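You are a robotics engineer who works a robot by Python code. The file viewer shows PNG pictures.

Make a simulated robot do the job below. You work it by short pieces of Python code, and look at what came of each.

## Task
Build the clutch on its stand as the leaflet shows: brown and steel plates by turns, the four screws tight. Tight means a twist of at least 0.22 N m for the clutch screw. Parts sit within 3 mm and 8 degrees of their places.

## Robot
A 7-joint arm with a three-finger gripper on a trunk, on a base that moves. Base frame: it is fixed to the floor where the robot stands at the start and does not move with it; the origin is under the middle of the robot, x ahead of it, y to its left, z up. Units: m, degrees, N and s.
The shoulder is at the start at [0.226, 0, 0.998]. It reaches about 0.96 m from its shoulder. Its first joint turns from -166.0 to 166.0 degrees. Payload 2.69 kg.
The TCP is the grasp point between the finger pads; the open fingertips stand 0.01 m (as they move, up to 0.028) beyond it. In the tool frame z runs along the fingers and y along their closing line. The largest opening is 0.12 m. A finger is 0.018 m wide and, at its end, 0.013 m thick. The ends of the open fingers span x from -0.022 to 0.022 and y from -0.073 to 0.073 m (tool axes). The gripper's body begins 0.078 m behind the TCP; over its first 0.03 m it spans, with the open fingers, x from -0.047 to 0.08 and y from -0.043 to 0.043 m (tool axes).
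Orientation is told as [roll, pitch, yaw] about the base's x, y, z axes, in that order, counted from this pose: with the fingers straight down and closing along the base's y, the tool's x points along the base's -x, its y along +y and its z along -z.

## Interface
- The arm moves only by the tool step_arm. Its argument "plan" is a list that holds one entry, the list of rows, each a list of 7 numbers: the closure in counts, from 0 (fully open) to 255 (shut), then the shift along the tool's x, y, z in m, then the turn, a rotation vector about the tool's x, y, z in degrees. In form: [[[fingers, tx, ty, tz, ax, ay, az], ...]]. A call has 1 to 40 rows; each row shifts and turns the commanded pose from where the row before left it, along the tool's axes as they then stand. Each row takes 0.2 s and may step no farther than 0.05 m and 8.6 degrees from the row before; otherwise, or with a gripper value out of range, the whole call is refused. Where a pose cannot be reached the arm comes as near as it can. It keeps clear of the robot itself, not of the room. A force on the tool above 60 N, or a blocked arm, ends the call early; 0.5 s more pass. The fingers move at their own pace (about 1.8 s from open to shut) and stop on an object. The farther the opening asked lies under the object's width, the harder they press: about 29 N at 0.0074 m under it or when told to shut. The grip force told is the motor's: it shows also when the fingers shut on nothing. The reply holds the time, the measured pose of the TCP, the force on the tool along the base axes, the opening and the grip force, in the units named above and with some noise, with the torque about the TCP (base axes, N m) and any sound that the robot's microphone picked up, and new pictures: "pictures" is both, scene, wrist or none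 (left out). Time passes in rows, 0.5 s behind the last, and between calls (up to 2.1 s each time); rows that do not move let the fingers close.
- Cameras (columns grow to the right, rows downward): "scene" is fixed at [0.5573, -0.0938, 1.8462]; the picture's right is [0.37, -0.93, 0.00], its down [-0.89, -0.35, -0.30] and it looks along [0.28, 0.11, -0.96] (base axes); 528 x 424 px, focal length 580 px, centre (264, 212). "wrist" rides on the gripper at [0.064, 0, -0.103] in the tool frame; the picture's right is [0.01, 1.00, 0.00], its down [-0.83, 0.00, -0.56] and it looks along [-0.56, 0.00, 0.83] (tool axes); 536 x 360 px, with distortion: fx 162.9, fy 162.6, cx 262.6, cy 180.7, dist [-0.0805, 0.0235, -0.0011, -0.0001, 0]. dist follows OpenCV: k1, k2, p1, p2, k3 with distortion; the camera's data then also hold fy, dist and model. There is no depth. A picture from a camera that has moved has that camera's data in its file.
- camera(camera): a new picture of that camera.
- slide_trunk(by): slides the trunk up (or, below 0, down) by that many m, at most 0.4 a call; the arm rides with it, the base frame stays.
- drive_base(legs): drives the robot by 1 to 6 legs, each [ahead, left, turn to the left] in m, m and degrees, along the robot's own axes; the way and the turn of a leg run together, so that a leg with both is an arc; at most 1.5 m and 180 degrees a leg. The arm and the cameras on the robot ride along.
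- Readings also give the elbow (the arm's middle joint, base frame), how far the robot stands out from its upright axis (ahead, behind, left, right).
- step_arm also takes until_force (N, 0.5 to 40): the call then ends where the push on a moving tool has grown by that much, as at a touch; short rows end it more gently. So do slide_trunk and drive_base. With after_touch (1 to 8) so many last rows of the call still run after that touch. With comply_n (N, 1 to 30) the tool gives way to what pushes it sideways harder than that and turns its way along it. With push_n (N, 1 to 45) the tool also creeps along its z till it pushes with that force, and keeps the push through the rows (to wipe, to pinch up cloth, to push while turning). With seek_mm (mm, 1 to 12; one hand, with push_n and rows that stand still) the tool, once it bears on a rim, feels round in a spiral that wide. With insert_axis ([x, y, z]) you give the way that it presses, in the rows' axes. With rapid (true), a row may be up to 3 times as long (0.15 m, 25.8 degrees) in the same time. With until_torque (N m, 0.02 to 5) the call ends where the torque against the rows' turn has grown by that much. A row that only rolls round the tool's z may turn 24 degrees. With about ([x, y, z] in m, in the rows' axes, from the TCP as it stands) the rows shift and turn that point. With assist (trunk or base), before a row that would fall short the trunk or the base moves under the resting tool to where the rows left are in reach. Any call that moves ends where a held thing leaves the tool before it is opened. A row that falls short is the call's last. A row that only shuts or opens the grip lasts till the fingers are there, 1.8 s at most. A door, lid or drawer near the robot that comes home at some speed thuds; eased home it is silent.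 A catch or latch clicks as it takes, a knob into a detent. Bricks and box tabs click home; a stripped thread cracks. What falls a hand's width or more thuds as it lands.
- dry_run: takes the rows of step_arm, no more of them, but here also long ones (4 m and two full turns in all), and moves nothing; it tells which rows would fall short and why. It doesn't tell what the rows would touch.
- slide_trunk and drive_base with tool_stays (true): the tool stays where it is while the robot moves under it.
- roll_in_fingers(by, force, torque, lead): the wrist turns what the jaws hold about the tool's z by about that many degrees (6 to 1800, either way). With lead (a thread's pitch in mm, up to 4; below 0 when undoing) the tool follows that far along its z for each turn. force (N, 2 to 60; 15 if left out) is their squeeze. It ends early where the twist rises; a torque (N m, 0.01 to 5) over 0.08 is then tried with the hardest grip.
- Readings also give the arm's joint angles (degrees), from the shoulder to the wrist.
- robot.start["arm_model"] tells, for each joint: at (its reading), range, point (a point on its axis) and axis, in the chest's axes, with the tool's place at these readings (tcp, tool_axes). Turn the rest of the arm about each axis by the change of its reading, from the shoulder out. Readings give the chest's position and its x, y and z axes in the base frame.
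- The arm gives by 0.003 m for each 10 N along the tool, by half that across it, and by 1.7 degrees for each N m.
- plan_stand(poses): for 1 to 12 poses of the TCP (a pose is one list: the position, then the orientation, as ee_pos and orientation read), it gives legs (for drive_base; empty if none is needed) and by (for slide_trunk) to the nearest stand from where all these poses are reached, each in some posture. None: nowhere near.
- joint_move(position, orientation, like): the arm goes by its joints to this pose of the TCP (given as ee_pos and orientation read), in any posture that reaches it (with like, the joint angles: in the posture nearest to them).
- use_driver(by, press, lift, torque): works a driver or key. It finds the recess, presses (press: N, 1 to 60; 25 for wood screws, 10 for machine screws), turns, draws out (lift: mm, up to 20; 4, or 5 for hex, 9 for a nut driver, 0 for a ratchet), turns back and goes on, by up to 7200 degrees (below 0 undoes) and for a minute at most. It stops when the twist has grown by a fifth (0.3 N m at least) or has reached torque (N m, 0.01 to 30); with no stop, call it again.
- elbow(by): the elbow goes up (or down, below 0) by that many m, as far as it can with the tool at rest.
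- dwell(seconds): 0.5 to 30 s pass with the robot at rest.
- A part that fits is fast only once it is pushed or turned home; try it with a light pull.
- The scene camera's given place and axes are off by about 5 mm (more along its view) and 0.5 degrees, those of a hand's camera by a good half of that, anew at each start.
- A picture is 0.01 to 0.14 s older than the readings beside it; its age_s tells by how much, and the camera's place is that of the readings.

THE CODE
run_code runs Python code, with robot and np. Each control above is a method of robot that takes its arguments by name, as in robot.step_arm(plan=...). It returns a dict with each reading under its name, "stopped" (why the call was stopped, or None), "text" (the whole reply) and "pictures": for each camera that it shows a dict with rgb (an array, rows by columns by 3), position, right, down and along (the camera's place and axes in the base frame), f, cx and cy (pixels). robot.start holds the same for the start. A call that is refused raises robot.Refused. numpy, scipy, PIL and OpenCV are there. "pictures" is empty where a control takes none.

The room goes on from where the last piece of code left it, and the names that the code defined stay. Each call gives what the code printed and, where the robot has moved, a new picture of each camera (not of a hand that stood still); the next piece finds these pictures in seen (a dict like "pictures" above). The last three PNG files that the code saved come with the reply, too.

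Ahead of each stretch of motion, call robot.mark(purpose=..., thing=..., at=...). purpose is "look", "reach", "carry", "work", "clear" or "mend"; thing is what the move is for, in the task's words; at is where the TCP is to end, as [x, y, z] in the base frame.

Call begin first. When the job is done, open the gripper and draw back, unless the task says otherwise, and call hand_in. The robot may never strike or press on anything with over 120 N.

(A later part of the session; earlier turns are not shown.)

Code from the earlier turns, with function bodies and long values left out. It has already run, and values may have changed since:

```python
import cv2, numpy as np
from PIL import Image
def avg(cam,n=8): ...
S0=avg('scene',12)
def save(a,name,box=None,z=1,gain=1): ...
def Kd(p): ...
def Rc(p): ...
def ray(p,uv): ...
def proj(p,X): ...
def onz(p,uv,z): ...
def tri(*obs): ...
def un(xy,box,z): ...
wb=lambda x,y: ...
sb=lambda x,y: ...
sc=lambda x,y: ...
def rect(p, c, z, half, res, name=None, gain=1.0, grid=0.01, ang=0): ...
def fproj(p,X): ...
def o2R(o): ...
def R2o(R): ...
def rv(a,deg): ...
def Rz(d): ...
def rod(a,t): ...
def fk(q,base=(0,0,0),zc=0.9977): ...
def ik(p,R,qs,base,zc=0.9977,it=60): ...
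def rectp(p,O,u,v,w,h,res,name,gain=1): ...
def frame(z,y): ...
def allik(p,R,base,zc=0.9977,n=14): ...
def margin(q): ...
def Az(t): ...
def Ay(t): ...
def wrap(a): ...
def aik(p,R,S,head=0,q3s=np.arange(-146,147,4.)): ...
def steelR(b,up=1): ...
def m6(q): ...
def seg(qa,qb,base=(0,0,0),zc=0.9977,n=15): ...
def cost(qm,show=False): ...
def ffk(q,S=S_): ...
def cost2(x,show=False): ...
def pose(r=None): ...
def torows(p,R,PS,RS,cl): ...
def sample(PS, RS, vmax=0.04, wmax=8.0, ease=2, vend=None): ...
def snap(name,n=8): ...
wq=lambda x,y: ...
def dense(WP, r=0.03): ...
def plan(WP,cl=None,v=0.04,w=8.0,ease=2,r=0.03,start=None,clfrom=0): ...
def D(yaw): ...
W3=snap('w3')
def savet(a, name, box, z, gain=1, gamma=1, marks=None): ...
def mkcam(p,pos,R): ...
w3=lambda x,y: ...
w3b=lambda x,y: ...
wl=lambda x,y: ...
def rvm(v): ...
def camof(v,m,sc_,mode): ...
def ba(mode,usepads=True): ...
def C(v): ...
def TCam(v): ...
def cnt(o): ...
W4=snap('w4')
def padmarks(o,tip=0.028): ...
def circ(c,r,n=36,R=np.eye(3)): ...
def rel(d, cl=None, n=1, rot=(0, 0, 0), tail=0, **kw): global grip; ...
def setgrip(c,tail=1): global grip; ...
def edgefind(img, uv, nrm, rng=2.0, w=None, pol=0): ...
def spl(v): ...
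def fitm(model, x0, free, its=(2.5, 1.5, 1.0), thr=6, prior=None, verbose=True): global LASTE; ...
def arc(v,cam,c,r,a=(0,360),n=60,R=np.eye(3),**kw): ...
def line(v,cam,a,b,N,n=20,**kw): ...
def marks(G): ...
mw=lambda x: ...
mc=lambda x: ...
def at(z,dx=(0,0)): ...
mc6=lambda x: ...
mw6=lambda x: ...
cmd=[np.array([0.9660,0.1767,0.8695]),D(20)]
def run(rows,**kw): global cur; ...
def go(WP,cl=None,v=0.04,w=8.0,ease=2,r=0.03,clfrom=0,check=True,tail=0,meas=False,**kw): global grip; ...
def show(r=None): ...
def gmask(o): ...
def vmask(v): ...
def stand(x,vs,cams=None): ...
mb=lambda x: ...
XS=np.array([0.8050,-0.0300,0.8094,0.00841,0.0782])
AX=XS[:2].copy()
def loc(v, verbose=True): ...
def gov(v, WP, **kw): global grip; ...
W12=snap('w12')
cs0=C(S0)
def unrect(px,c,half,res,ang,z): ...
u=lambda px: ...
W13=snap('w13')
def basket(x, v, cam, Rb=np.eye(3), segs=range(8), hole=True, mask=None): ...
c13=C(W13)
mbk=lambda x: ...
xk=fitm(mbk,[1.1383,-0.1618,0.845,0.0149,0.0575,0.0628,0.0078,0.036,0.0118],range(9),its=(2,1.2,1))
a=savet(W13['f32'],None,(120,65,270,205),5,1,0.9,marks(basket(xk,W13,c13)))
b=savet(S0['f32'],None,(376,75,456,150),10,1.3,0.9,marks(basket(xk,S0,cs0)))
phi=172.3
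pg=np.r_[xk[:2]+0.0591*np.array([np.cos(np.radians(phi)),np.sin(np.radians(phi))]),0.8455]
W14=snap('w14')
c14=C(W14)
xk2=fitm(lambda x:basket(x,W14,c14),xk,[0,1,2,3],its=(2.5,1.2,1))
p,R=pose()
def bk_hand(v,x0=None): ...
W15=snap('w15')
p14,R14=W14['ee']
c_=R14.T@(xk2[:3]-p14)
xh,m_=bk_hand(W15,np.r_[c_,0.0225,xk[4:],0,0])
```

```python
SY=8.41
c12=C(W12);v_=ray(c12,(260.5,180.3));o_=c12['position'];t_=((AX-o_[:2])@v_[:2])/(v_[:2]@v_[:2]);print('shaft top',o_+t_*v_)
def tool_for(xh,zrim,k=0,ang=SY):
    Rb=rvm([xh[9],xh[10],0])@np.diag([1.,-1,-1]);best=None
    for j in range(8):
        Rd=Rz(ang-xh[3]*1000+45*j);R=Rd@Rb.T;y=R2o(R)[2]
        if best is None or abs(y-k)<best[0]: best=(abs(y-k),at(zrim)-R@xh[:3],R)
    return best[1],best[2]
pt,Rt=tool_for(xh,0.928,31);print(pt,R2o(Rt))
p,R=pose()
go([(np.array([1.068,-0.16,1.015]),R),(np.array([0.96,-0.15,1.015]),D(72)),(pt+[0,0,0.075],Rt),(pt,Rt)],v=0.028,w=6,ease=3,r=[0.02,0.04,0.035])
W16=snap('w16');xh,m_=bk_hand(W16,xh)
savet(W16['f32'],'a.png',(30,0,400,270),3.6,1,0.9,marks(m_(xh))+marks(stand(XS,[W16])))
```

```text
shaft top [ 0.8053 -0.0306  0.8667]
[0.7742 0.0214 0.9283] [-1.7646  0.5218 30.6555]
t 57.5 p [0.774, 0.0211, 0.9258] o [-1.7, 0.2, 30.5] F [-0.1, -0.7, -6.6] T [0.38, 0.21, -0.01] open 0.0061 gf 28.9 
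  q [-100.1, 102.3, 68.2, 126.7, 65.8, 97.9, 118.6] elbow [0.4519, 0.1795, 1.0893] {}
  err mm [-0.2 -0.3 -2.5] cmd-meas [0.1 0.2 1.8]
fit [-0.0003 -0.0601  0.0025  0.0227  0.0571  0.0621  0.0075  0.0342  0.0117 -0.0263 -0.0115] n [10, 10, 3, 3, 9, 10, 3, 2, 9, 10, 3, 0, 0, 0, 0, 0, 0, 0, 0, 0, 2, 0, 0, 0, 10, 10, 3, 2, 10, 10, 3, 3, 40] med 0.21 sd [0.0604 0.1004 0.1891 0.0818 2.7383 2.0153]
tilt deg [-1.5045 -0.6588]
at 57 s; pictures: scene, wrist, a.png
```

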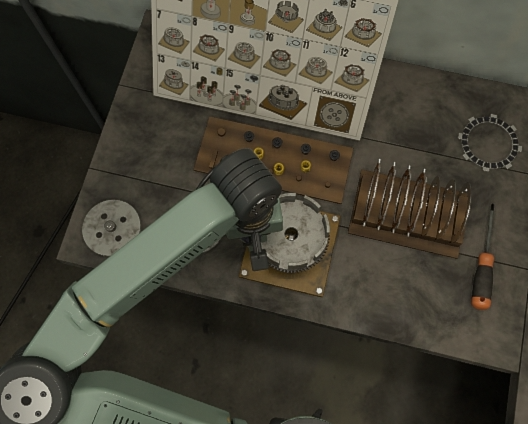

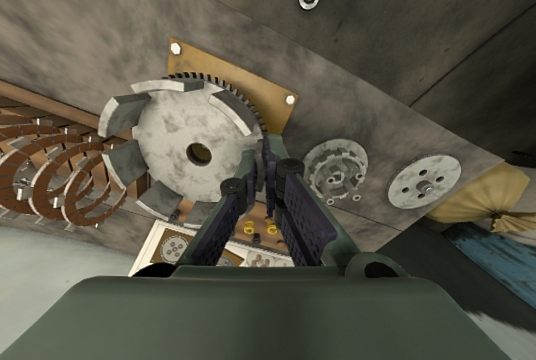

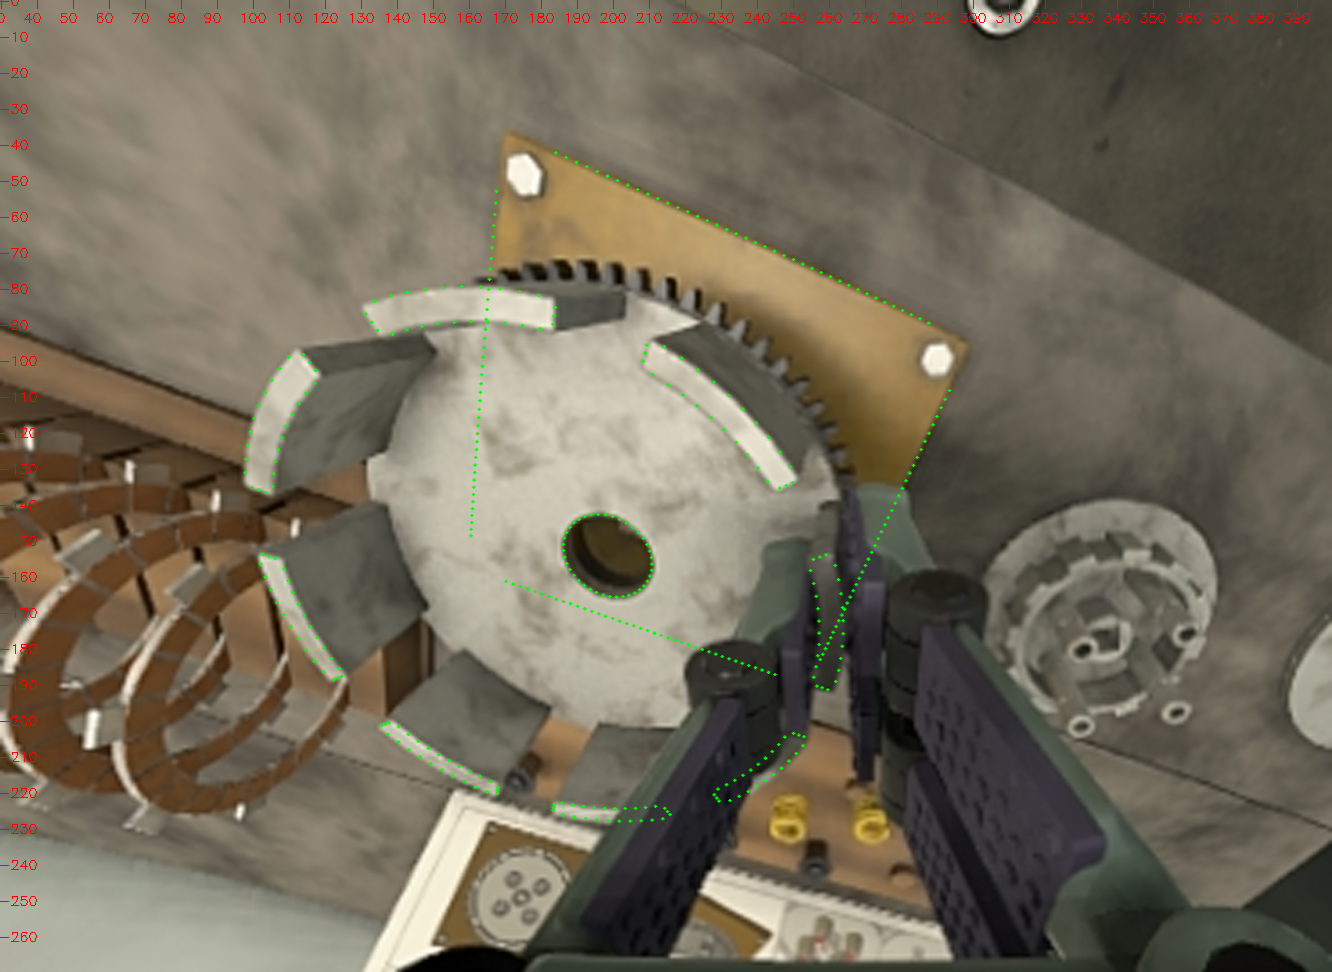

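```python
def hullmask(v,pts,grow=5):
    m=np.ones(v['f32'].shape[:2],np.uint8)
    for P_ in pts: cv2.fillConvexPoly(m,cv2.convexHull(np.clip(P_,-2000,2000).round().astype(np.int32)),0)
    return cv2.erode(m,np.ones((grow,grow),np.uint8))>0
def loc(v,occ=None,verbose=True):
    v.setdefault('ee0',v['ee']);v['ee']=v['ee0']
    m=vmask(v)&(True if occ is None else hullmask(v,occ))
    def model(x):
        G=stand(x,[v])
        for g in G:g['mask']=m
        return G
    x=fitm(model,XS,[0,1,2,3],its=(3,1.5,1),verbose=False,prior=lambda x:(x[:4]-XS[:4])/np.array([0.001,0.001,0.001,0.0003])*0.3)
    p,R=v['ee0'];Q=Rz((XS[3]-x[3])*1000);v['ee']=(XS[:3]+Q@(p-x[:3]),Q@R)
    if verbose: print('loc d mm',((v['ee'][0]-p)*1e3).round(2),'dyaw',round((XS[3]-x[3])*1000,2),'n',[int(e[2].sum()) for e in LASTE])
    return v['ee']
def bk_occ(v,xh):
    Rb=rvm([xh[9],xh[10],0])@np.diag([1.,-1,-1]);T=TCam(v)
    return [fproj(T,np.vstack([circ(xh[:3],0.063,R=Rb),circ(xh[:3]-Rb[:,2]*0.046,0.069,R=Rb)]))]
def bk_rep(v,xh):
    p,R=v['ee'];Rb=R@rvm([xh[9],xh[10],0])@np.diag([1.,-1,-1]);c=p+R@xh[:3];h=c-Rb[:,2]*0.04
    print('rim',c,'bore off mm',(h[:2]-AX)*1e3,'axis',Rb[:,2],'slot',(np.degrees(np.arctan2(Rb[1,0],Rb[0,0]))+xh[3]*1000)%45)
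loc(W16,bk_occ(W16,xh));bk_rep(W16,xh)
pt,Rt=tool_for(xh,0.894,31)
gov(W16,[(pt+[0,0,0.024],Rt),(pt,Rt)],vel=0.007)
W17=snap('w17');xh,m_=bk_hand(W17,xh);loc(W17,bk_occ(W17,xh));bk_rep(W17,xh)
savet(W17['f32'],'a.png',(160,120,240,200),11,1,0.9,[fproj(C(W17),circ(at(0.8667),0.005,4,Rz(SY+45))),fproj(C(W17),circ(at(0.843),0.0115))])
```

```text
loc d mm [ 0.29 -0.    1.46] dyaw -0.04 n [0, 11, 40, 6]
rim [ 0.805  -0.0306  0.9265] bore off mm [ 0.3671 -0.5337] axis [-0.0086 -0.0011  1.    ] slot 8.219910380401004
t 58.9 p [0.7741, 0.0213, 0.8951] o [-1.7, 0.9, 31.0] F [-0.4, -0.7, -7.9] T [0.37, 0.2, 0.05] open 0.0061 gf 29.0 
  q [-100.1, 100.2, 72.3, 128.3, 69.2, 96.1, 117.8] elbow [0.4525, 0.1872, 1.0745] {}
fit [-0.0003 -0.06    0.0025  0.0228  0.0571  0.0621  0.0075  0.0342  0.0117 -0.0256 -0.0112] n [10, 10, 3, 3, 10, 10, 3, 3, 9, 10, 3, 0, 0, 0, 0, 0, 0, 0, 0, 0, 1, 0, 0, 0, 10, 10, 3, 2, 10, 10, 3, 3, 40] med 0.22 sd [0.0619 0.1123 0.2105 0.0796 2.86   2.1581]
tilt deg [-1.4658 -0.6444]
loc d mm [-0.08  0.28  0.94] dyaw -0.07 n [0, 7, 40, 7]
rim [ 0.8052 -0.0298  0.8953] bore off mm [ 0.0824 -0.039 ] axis [0.0017 0.0058 1.    ] slot 8.712938937820212
at 59 s; pictures: scene, wrist, a.png
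```

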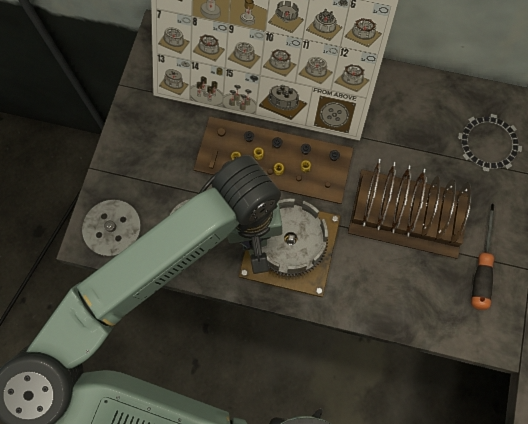

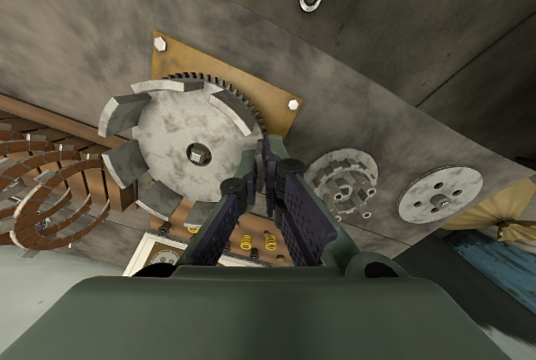

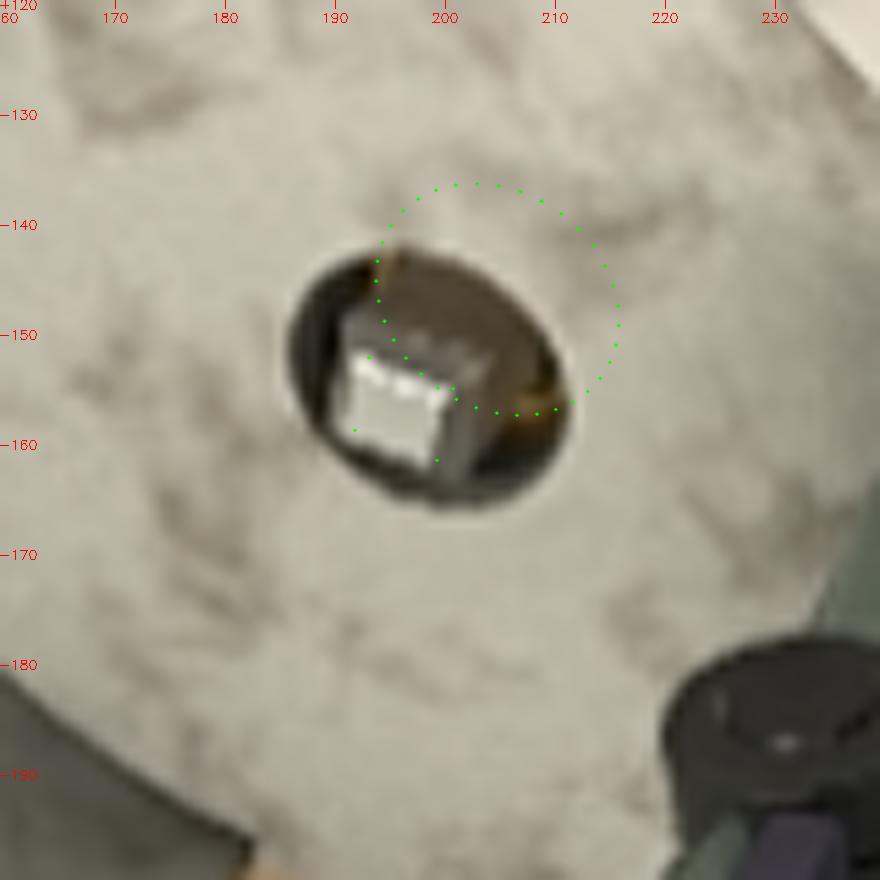

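```python
rel([0,0,-0.028],n=9,comply_n=2.5,until_force=9)
W18=snap('w18');xh,m_=bk_hand(W18,xh);loc(W18,bk_occ(W18,xh));bk_rep(W18,xh)
savet(W18['f32'],'a.png',(160,120,240,200),11,1,0.9,[fproj(C(W18),circ(at(0.8667),0.005,4,Rz(SY+45))),fproj(C(W18),circ(at(0.843),0.0115))])
```

```text
STOPPED stopped in row 9: the force on the tool changed by as much as was asked; the commanded pose now lies on the row's line, as far along as the tool got
t 61.4 p [0.7741, 0.0212, 0.8705] o [-2.3, 0.8, 31.2] F [0.1, -1.4, -5.3] T [0.27, 0.12, 0.03] open 0.0061 gf 28.3 
  q [-100.6, 98.1, 75.2, 129.9, 72.5, 94.3, 117.6] elbow [0.4478, 0.1869, 1.0609] {}
fit [-0.0003 -0.0599  0.0022  0.0228  0.0571  0.0621  0.0075  0.0342  0.0117 -0.0209 -0.0115] n [10, 10, 3, 3, 10, 10, 3, 3, 9, 10, 3, 0, 0, 0, 0, 0, 0, 0, 0, 0, 1, 0, 0, 0, 10, 10, 3, 2, 10, 10, 3, 3, 24] med 0.21 sd [0.0594 0.1189 0.2001 0.0839 2.7338 2.0021]
tilt deg [-1.2003 -0.6603]
loc d mm [-0.39  1.12  0.95] dyaw -0.14 n [0, 7, 40, 9]
rim [ 0.8049 -0.0289  0.8717] bore off mm [0.1769 0.4166] axis [-0.0078  0.0177  0.9998] slot 8.878994957083819
at 61 s; pictures: scene, wrist, a.png
```

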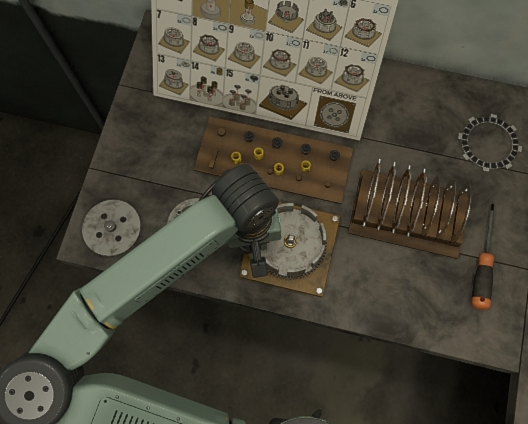

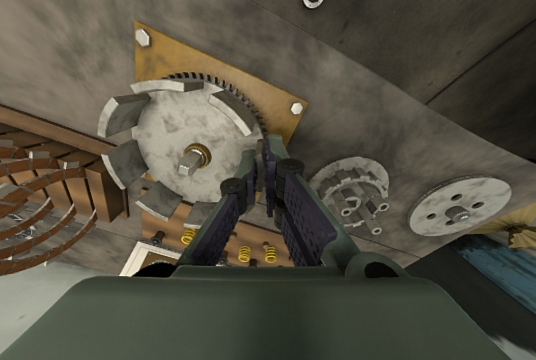

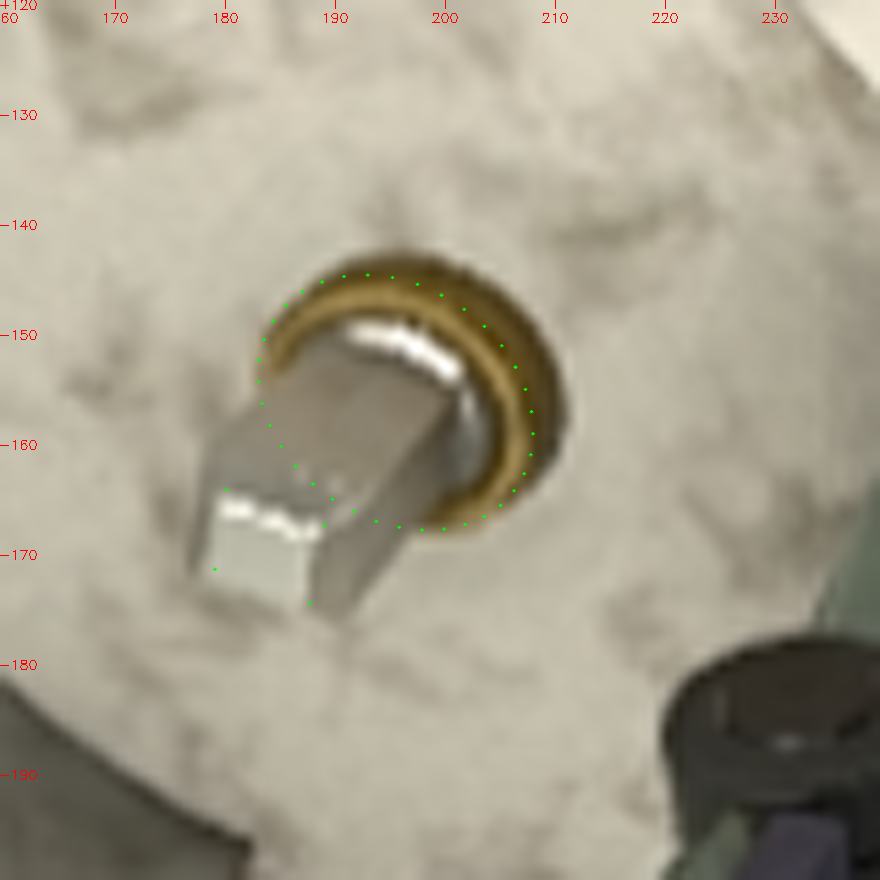

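```python
robot.mark(purpose='clear',thing='basket',at=[0.774,0.021,0.93])
setgrip(cnt(0.022))
W19=snap('w19');loc(W19,bk_occ(W19,xh))
xkb=fitm(lambda x:basket(x,W19,C(W19),hole=False),np.r_[AX,0.8715,0.0088,xk[4:]],[0,1,2,3],its=(2,1.2,1))
a=savet(W19['f32'],None,(300,145,400,245),7,1,0.9);b=savet(W12['f32'],None,(345,145,455,245),7,1,0.9)
Image.fromarray(np.hstack([a,b])).save('a.png')
savet(W4['f32'],'b.png',(300,0,536,130),6,1,0.9)
a=rect(C(S0),(0.776,0.147),0.83,0.07,0.0002,None,1.4,0.01,0);b=rect(C(W16),(0.776,0.147),0.83,0.07,0.0002,None,1.1,0.01,0)
Image.fromarray(np.hstack([a,b])).save('c.png')
```

```text
t 61.9 p [0.7741, 0.0213, 0.8705] o [-2.2, 0.8, 31.2] F [-0.6, 0.5, 0.2] T [0.0, -0.01, 0.02] open 0.022 gf 0.0 
  q [-100.6, 98.2, 75.2, 129.9, 72.6, 94.3, 117.6] elbow [0.4496, 0.1879, 1.0599] {'mean force': [0.25, -0.06, -1.5]}
loc d mm [-0.29  1.15  0.94] dyaw -0.19 n [0, 6, 40, 9]
fit [ 0.805  -0.0294  0.872   0.0088  0.0571  0.0621  0.0075  0.0342  0.0117] n [0, 0, 0, 0, 0, 0, 0, 3, 8, 9, 0, 3, 10, 9, 3, 2, 10, 10, 3, 3, 10, 10, 3, 3, 10, 10, 3, 3, 8, 8, 3, 0] med 0.22 sd [0.0583 0.0604 0.0834 0.0714]
at 62 s; pictures: scene, wrist, a.png, b.png, c.png
```

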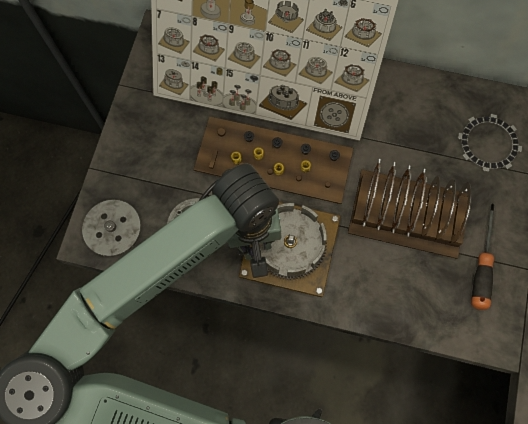

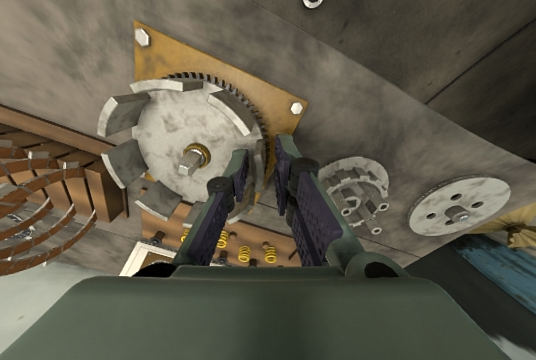

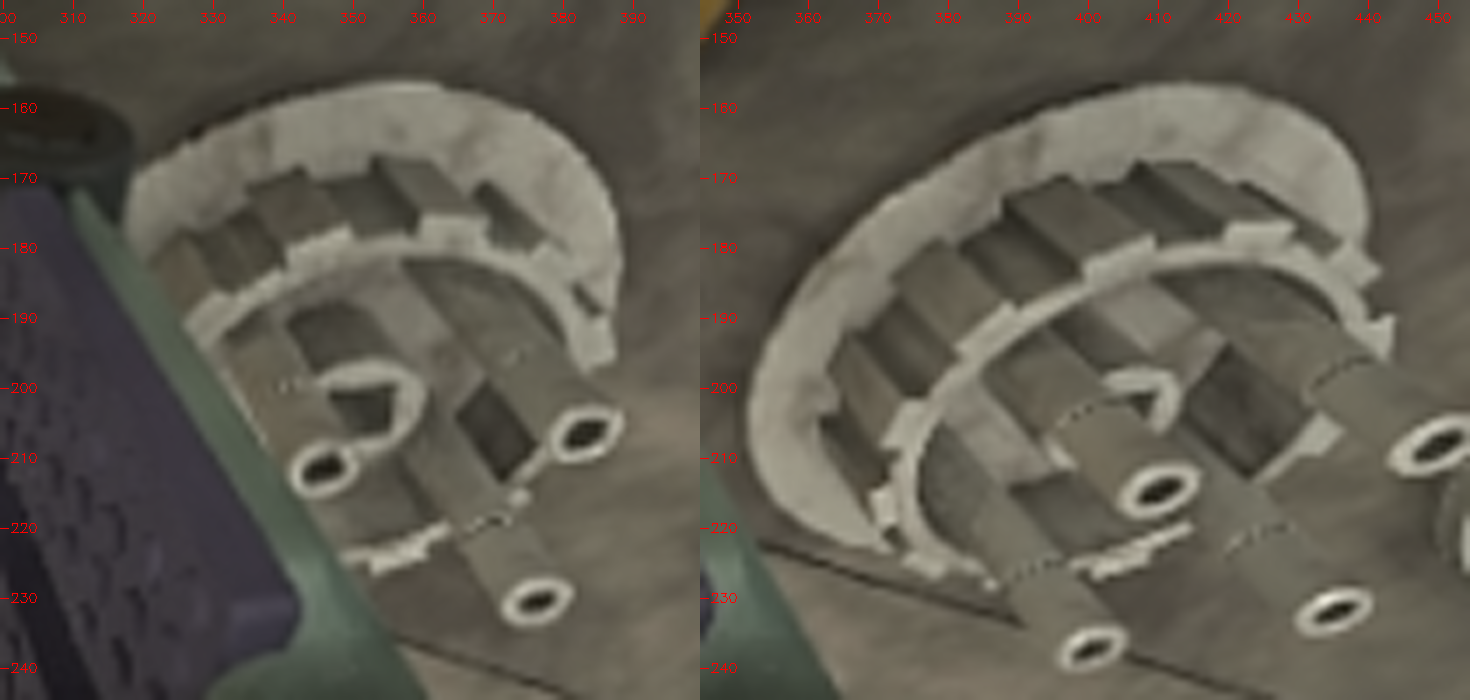

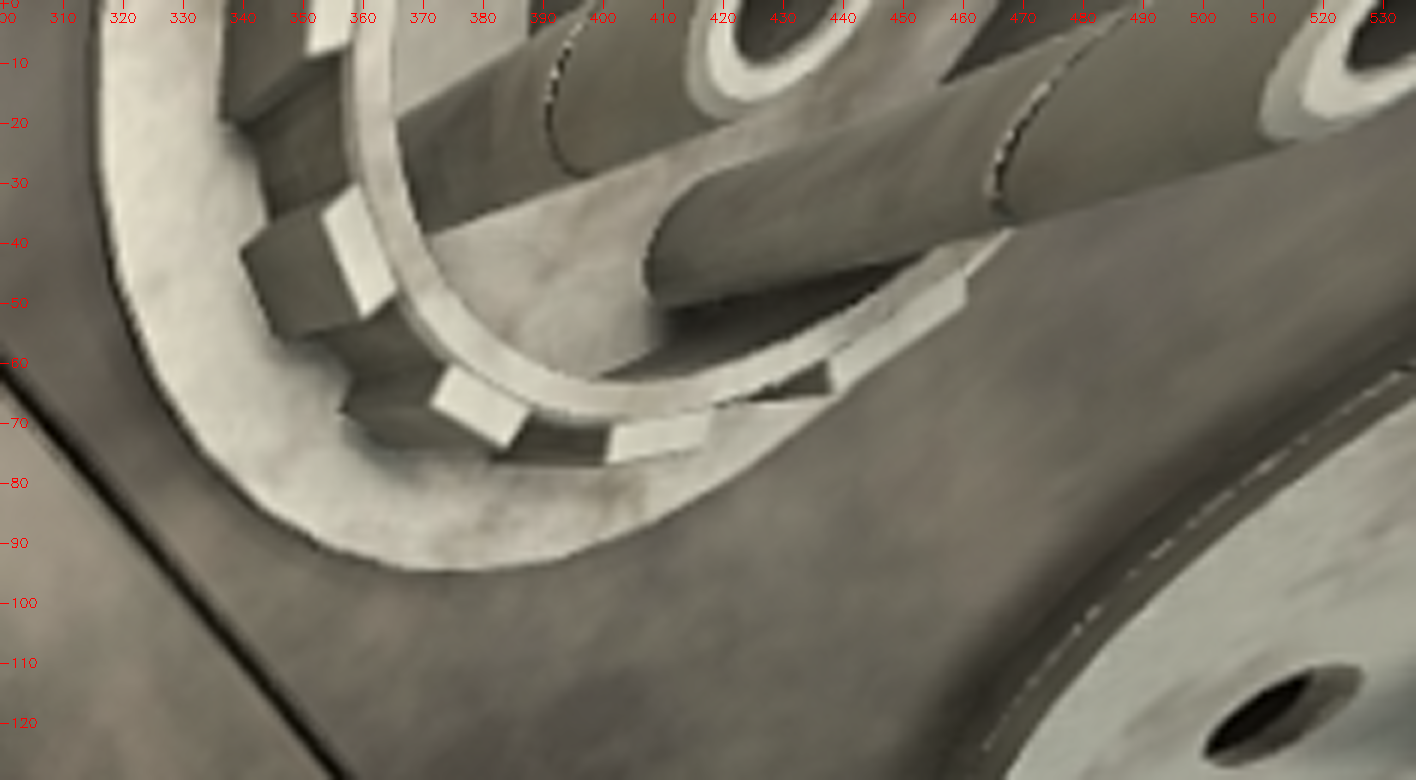

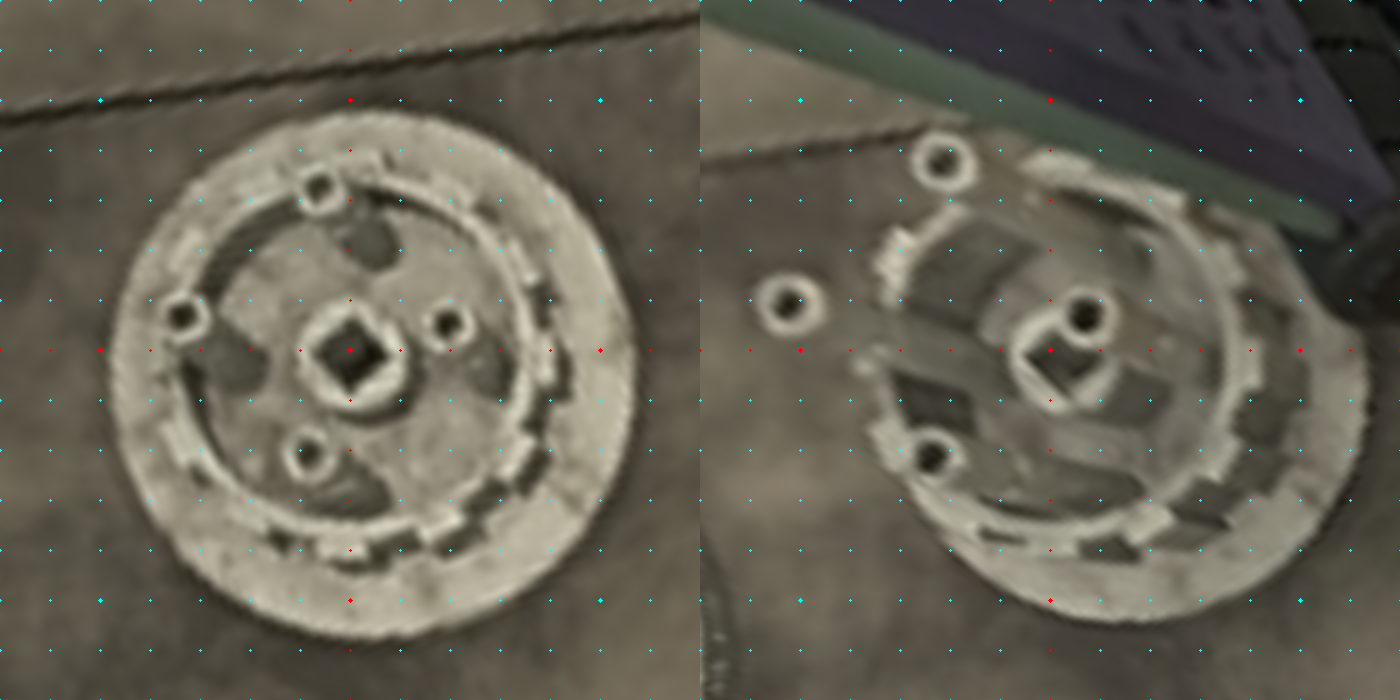

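```python
us=lambda px:fproj(cs0,unrect(px,(0.776,0.147),0.07,0.0002,0,0.83))[0];u16=lambda px:fproj(C(W16),unrect((px[0]-700,px[1]),(0.776,0.147),0.07,0.0002,0,0.83))[0]
c19=C(W19);c12=C(W12);c16=C(W16)
posts=[tri((cs0,us((320,188))),(c16,u16((942,162))),(c12,(400.3,237.2))),tri((cs0,us((184,316))),(c16,u16((790,304))),(c12,(435,231.8)),(c19,(376.3,230.5))),
tri((cs0,us((310,453))),(c16,u16((932,458))),(c19,(383.3,206.5))),tri((cs0,us((448,323))),(c16,u16((1085,314))),(c12,(410,214.5)),(c19,(345.5,211.5)))]
for X,e in posts: print(X,np.round(e,1).tolist())
PP=np.array([p[0] for p in posts]);hc=PP.mean(0);ha=np.degrees(np.arctan2(*(PP[0]-PP[2]+Rz(-90)@(PP[1]-PP[3]))[[1,0]]));print(hc,ha,np.linalg.norm(PP-hc,axis=1))
pg=np.r_[hc[:2],0.895]
robot.mark(purpose='reach',thing='hub',at=[hc[0],hc[1],0.858])
p,R=pose();cmd[0],cmd[1]=p,R
go([(p+[0,0,0.06],D(31)),(pg+[0,0,0.035],D(ha+90)),(pg,D(ha+90))],cl=cnt(0.08),r=[0.018,0.02],clfrom=0.3)
W20=snap('w20');savet(W20['f32'],'a.png',(170,70,350,230),7,1,0.9)
```

```text
[0.8022 0.1476 0.853 ] [[-0.2, 0.1], [-0.2, -0.3], [-0.1, 0.6]]
[0.7769 0.174  0.8534] [[-0.2, 0.2], [-0.1, -0.3], [-0.0, 0.7], [-0.2, 0.0]]
[0.7501 0.1491 0.8538] [[-0.1, 0.3], [-0.1, 0.0], [-0.2, 0.4]]
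[0.7755 0.1226 0.8527] [[-0.3, 0.3], [-0.2, -0.3], [-0.3, 0.7], [-0.1, 0.1]]
[0.7762 0.1483 0.8532] -1.6407581639691275 [0.026  0.0257 0.0261 0.0258]
t 64.6 p [0.7747, 0.1483, 0.8951] o [0.0, 0.0, 88.5] F [0.8, -1.3, 0.5] T [-0.03, -0.05, -0.01] open 0.08 gf 0.0 
  q [-106.5, 105.5, 79.5, 113.8, 71.6, 93.0, 82.3] elbow [0.4171, 0.171, 1.1017] {}
  err mm [-1.5 -0.   0.1] cmd-meas [ 1.   0.  -0.1]
at 65 s; pictures: scene, wrist, a.png
```

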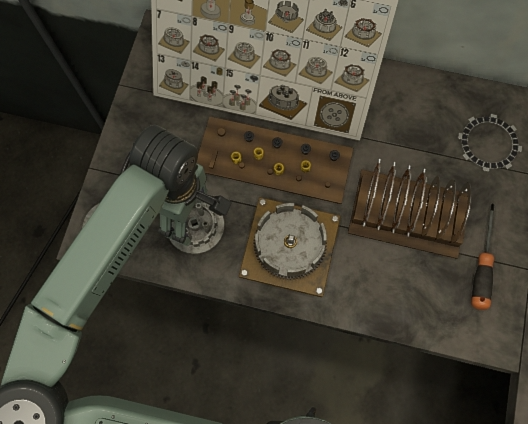

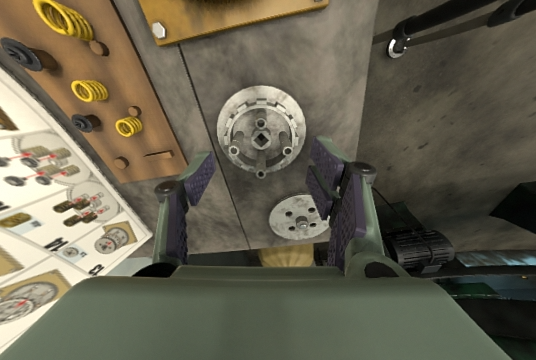

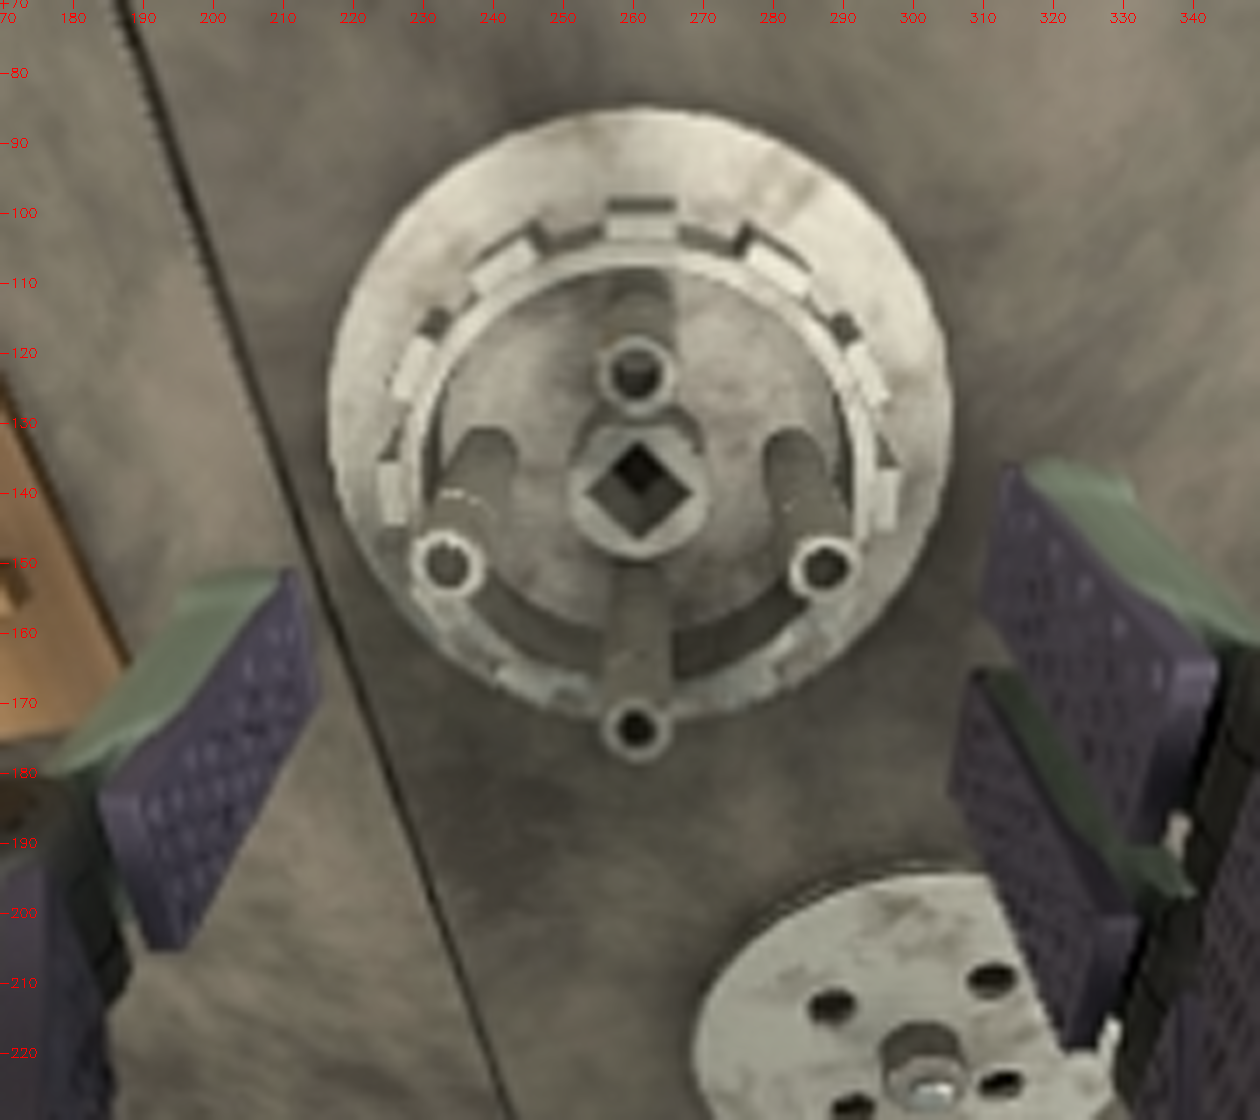

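```python
def hub(x,v,cam,Rb=np.eye(3),parts='hfs',mask=None,teeth=range(12),fl=(0,360),postk=range(4)):
    # x: cx,cy,ztop,ang, 4 rpost,5 rhole,6 dflange,7 rflange,8 dspl,9 rspl,10 hwspl,11 rdrum_in,12 ddrum
    G=[];c=np.array(x[:3]);mask=vmask(v) if mask is None else mask;up=Rb[:,2]
    if 'h' in parts:
        for k in postk: G.append(arc(v,cam,c+Rb@Rz(x[3]*1000+90*k)@[x[4],0,0],x[5],n=16,R=Rb,pol=1,mask=mask))
    if 'f' in parts: G.append(arc(v,cam,c-up*x[6],x[7],fl,n=70,R=Rb,pol=-1,mask=mask))
    if 's' in parts:
        for k in teeth:
            Q=Rb@Rz(x[3]*1000+30*k);b=c-up*x[8]
            G.append(line(v,cam,b+Q@[x[9],-0.003,0],b+Q@[x[9],0.003,0],Q[:,0],4,pol=-1,mask=mask,thr=12))
            for sg in(1,-1): G.append(line(v,cam,b+Q@[x[9]-0.0027,sg*x[10],0],b+Q@[x[9]-0.0012,sg*x[10],0],sg*Q[:,1],2,pol=-1,mask=mask,thr=12))
    if 'd' in parts: G.append(arc(v,cam,c-up*x[12],x[11],fl,n=70,R=Rb,pol=1,mask=mask,thr=12))
    return G
c20=C(W20);loc(W20,verbose=True);c20=C(W20)
VS=[(W20,c20),(S0,cs0),(W16,c16),(W19,c19),(W12,c12),(W4,C(W4)),(W3,C(W3))]
mh=lambda x:sum([hub(x,v,c,parts='hfsd' if v is not W4 and v is not W3 else 'fsd') for v,c in VS],[])
xu=fitm(mh,[hc[0],hc[1],0.8532,ha/1000,0.026,0.0028,0.047,0.0545,0.026,0.0412,0.005,0.0337,0.026],range(13),its=(1.5,1,1),verbose=False);print(xu*1e3)
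a=savet(W20['f32'],None,(205,80,315,185),7,1,0.9,marks(hub(xu,W20,c20,parts='hfsd')));b=savet(W4['f32'],None,(310,0,480,105),5,1,0.9,marks(hub(xu,W4,C(W4),parts='hfsd')))
Image.fromarray(np.hstack([a,np.vstack([b,np.zeros((210,850,3),np.uint8)])])).save('a.png')
```

```text
loc d mm [1.15 0.31 0.22] dyaw 0.02 n [4, 40, 0, 0]
[776.4293 148.109  853.0262  -2.2413  26.0853   2.7579  48.3867  53.4867  27.8841  41.056    5.0605  34.1371  28.0402]
at 65 s; pictures: a.png
```

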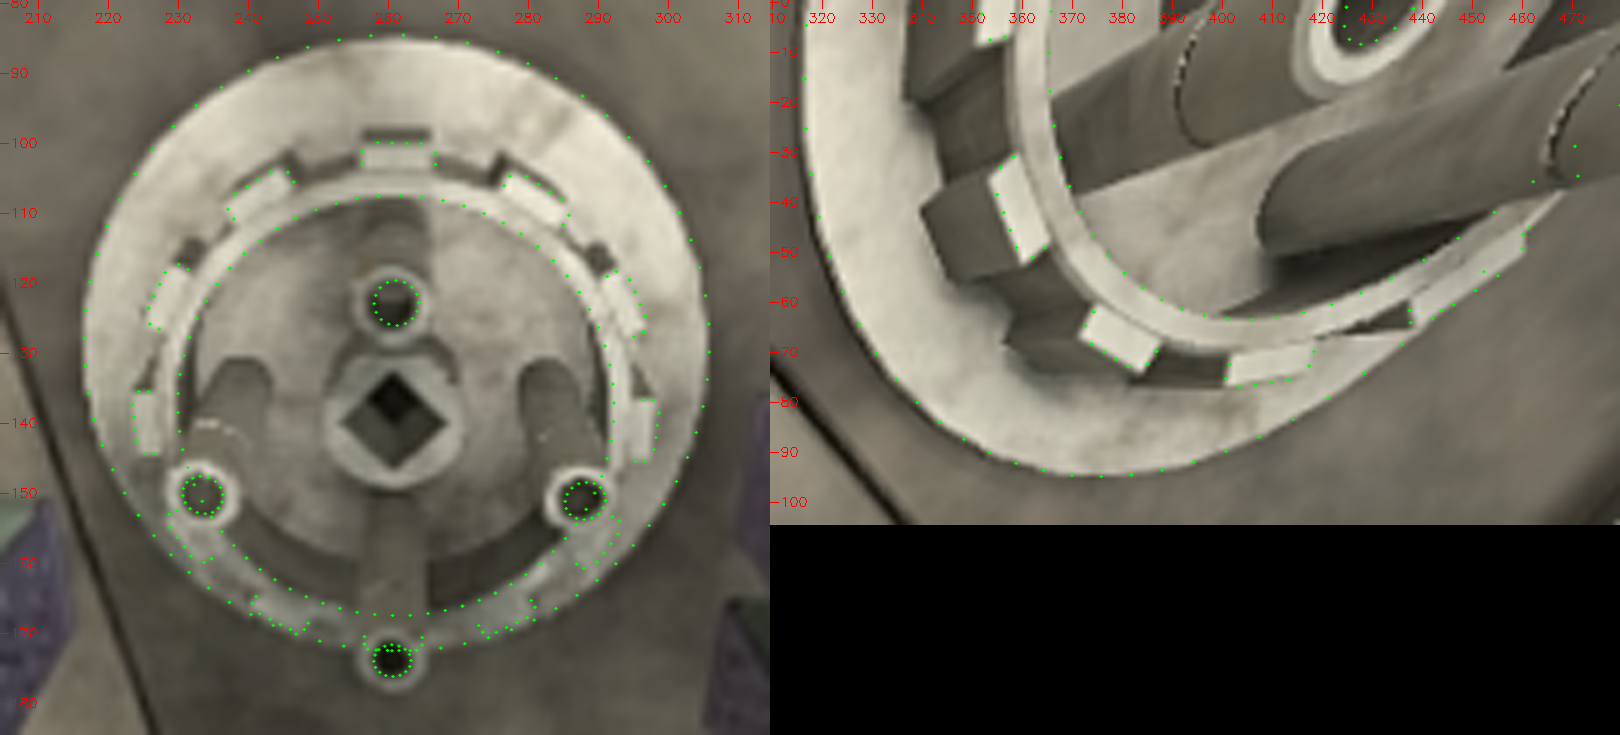

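```python
ha=xu[3]*1000
pg=np.r_[xu[:2],0.857]
gov(W20,[(pg+[0,0,0.025],D(ha+90)),(pg,D(ha+90))],vel=0.014,ease=1,r=0.006,cl=cnt(0.074))
setgrip(cnt(0.048))
F_=np.diag([1.,-1,-1])
def hub_hand(v,x0,free=(0,1,2,3,13,14)):
    T=TCam(v)
    def m(x): return hub(x,v,T,Rb=rvm([x[13],x[14],0])@F_,parts='hfsd',fl=(-75,75),teeth=[-2,-1,0,1,2])
    x=fitm(m,x0,list(free),its=(3,1.5,1));print('tilt deg',np.degrees(x[13:15]));return x,m
W21=snap('w21');p,R=pose()
xhh,m_=hub_hand(W21,np.r_[0,0.001,p[2]-0.853,0,xu[4:],0,0])
savet(W21['f32'],'a.png',(170,70,350,230),7,1,0.9,marks(m_(xhh)))
```

```text
t 65.7 p [0.7768, 0.147, 0.856] o [0.0, 0.0, 87.4] F [-0.3, 0.2, 0.0] T [0.01, -0.02, 0.0] open 0.074 gf 0.1 
  q [-106.2, 102.8, 83.5, 115.8, 75.7, 90.1, 82.3] elbow [0.4157, 0.1747, 1.081] {}
t 66.7 p [0.7768, 0.1471, 0.8564] o [0.0, 0.0, 87.4] F [0.7, -0.5, 0.4] T [0.0, 0.01, 0.01] open 0.0608 gf 28.6 
  q [-106.3, 102.8, 83.5, 115.8, 75.7, 90.1, 82.3] elbow [0.4157, 0.1747, 1.081] {'mean force': [0.29, 0.09, 0.19]}
fit [-0.0002  0.0011  0.0041  0.0014  0.0261  0.0028  0.0484  0.0535  0.0279  0.0411  0.0051  0.0341  0.028   0.0054 -0.0101] n [10, 7, 16, 0, 67, 1, 2, 0, 4, 2, 2, 4, 2, 2, 4, 2, 2, 4, 2, 2, 59] med 0.16 sd [0.1335 0.1033 0.3008 0.1297 2.4915 3.0964]
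tilt deg [ 0.3099 -0.5811]
at 67 s; pictures: scene, wrist, a.png
```

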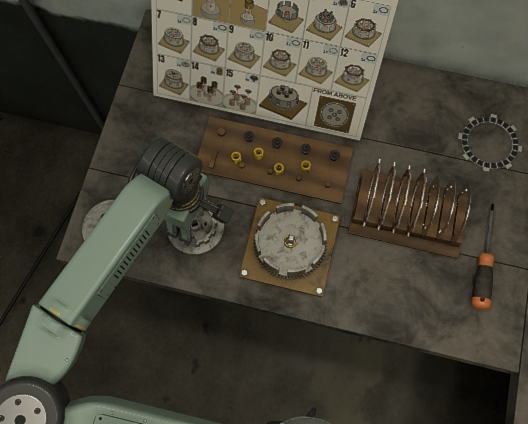

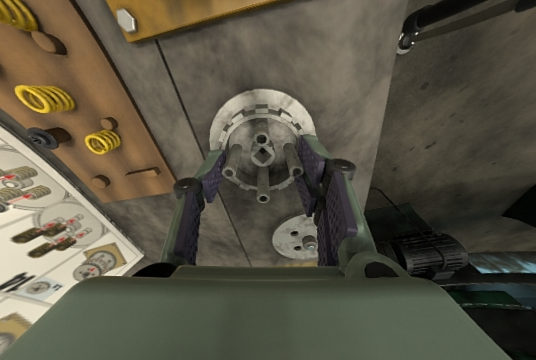

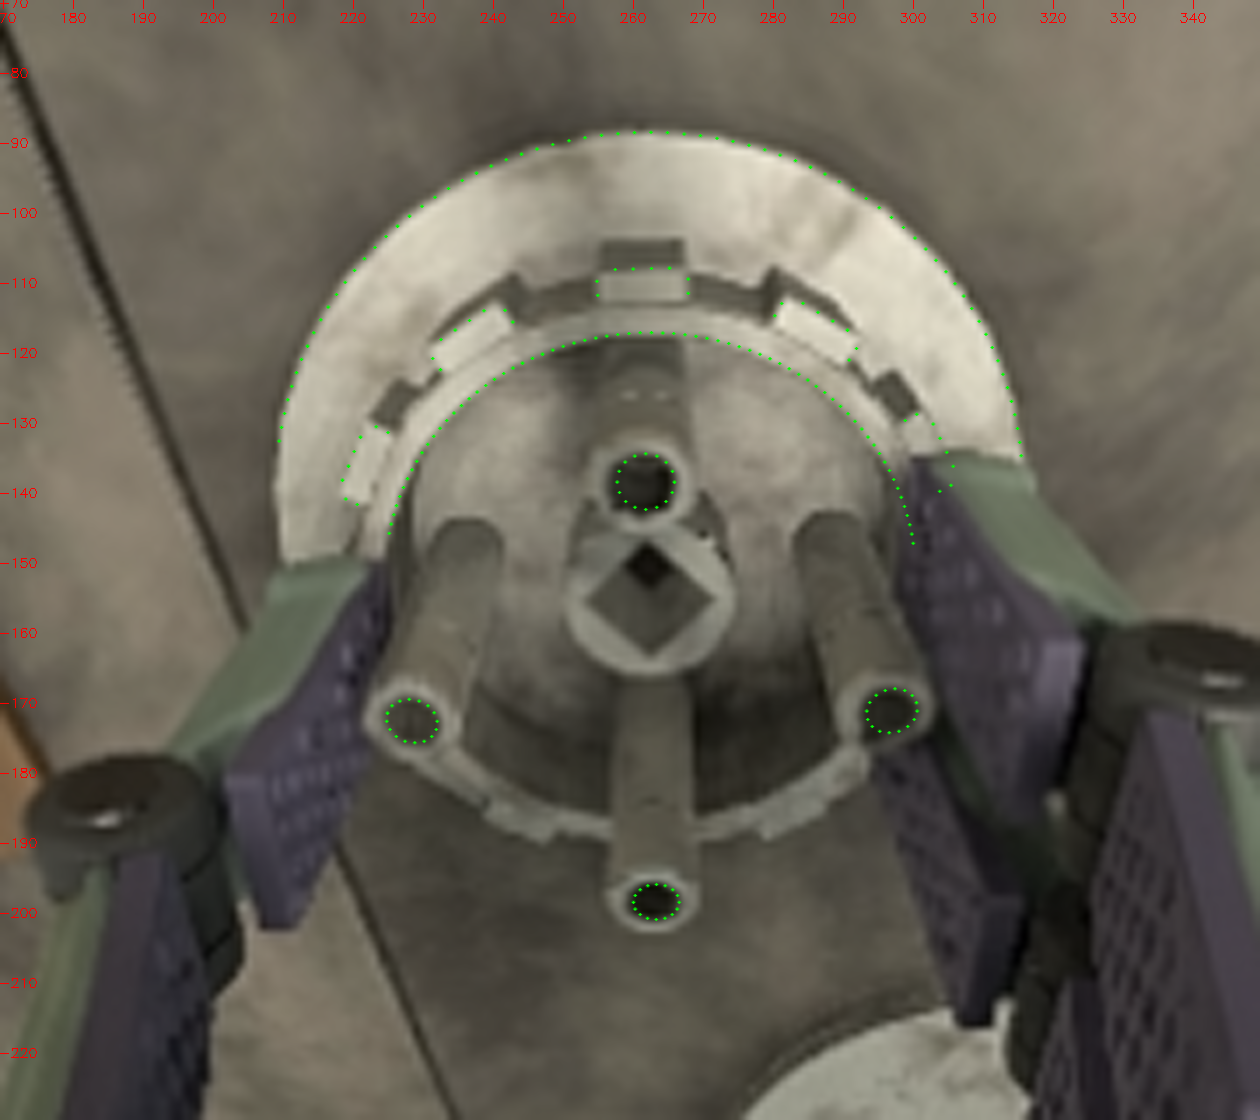

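```python
def tool_gen(c,tilt,a_part,a_want,sym,zc,yaw0,dxy=(0,0)):
    Rb=rvm([tilt[0],tilt[1],0])@F_;best=None
    for j in range(int(360/sym)):
        R=Rz(a_want-a_part+sym*j)@Rb.T;y=R2o(R)[2];e=abs(wrap(y-yaw0))
        if best is None or e<best[0]: best=(e,at(zc,dxy)-R@c,R)
    return best[1],best[2]
def rep(v,c,tilt,a_part,sym,dz=0):
    p,R=v['ee'];Rb=R@rvm([tilt[0],tilt[1],0])@F_;cc=p+R@c;h=cc-Rb[:,2]*dz
    print('part z',cc[2].round(4),'off mm',((h[:2]-AX)*1e3).round(2),'axis',Rb[:,2],'angle',round((np.degrees(np.arctan2(Rb[1,0],Rb[0,0]))+a_part)%sym,2))
pt,Rt=tool_gen(xhh[:3],(0,0),xhh[3]*1000,SY+45,90,0.932,53);print(pt,R2o(Rt))
robot.mark(purpose='carry',thing='hub',at=[pt[0],pt[1],0.899])
p,R=pose()
go([(p+[0,0,0.1],R),(pt+[0,0,0.022],Rt),(pt,Rt)],v=0.03,w=6,r=[0.025,0.015],meas=True)
W22=snap('w22');xhh,m_=hub_hand(W22,xhh)
def occ_all(v,zs=(0.872,0.826)):
    c=C(v);return [fproj(c,np.vstack([circ(at(zs[0]),0.063),circ(at(zs[1]),0.069)]))]
def hub_occ(v,x): return [fproj(TCam(v),circ(x[:3]+[0,0,x[6]],0.055))]
loc(W22,occ_all(W22)+hub_occ(W22,xhh));rep(W22,xhh[:3],xhh[13:15],xhh[3]*1000,90,0.05)
savet(W22['f32'],'a.png',(130,20,400,240),5,1,0.9,marks(m_(xhh))+marks(stand(XS,[W22])))
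```

```text
[ 0.8058 -0.0308  0.9361] [ 0.      0.     51.9824]
t 69.5 p [0.8028, -0.0288, 0.9364] o [0.0, 0.0, 52.2] F [0.3, 0.6, -2.3] T [0.03, -0.02, -0.01] open 0.0608 gf 28.5 
  q [-91.6, 109.3, 69.8, 125.7, 62.6, 94.1, 89.3] elbow [0.5053, 0.1658, 1.1291] {}
  err mm [-3.   2.   0.3] cmd-meas [ 2.2 -0.8 -0. ]
fit [-0.0002  0.0012  0.0044  0.0013  0.0261  0.0028  0.0484  0.0535  0.0279  0.0411  0.0051  0.0341  0.028   0.0101 -0.0123] n [7, 5, 15, 0, 67, 1, 2, 0, 4, 2, 2, 4, 2, 2, 4, 2, 2, 4, 2, 2, 59] med 0.16 sd [0.1184 0.0871 0.2362 0.1212 2.5104 2.9609]
tilt deg [ 0.5784 -0.7056]
loc d mm [ 0.54 -1.63  0.72] dyaw 0.02 n [3, 2, 40, 39]
part z 0.9327 off mm [-1.67  0.65] axis [-0.0155 -0.0035  0.9999] angle 53.5
at 69 s; pictures: scene, wrist, a.png
```

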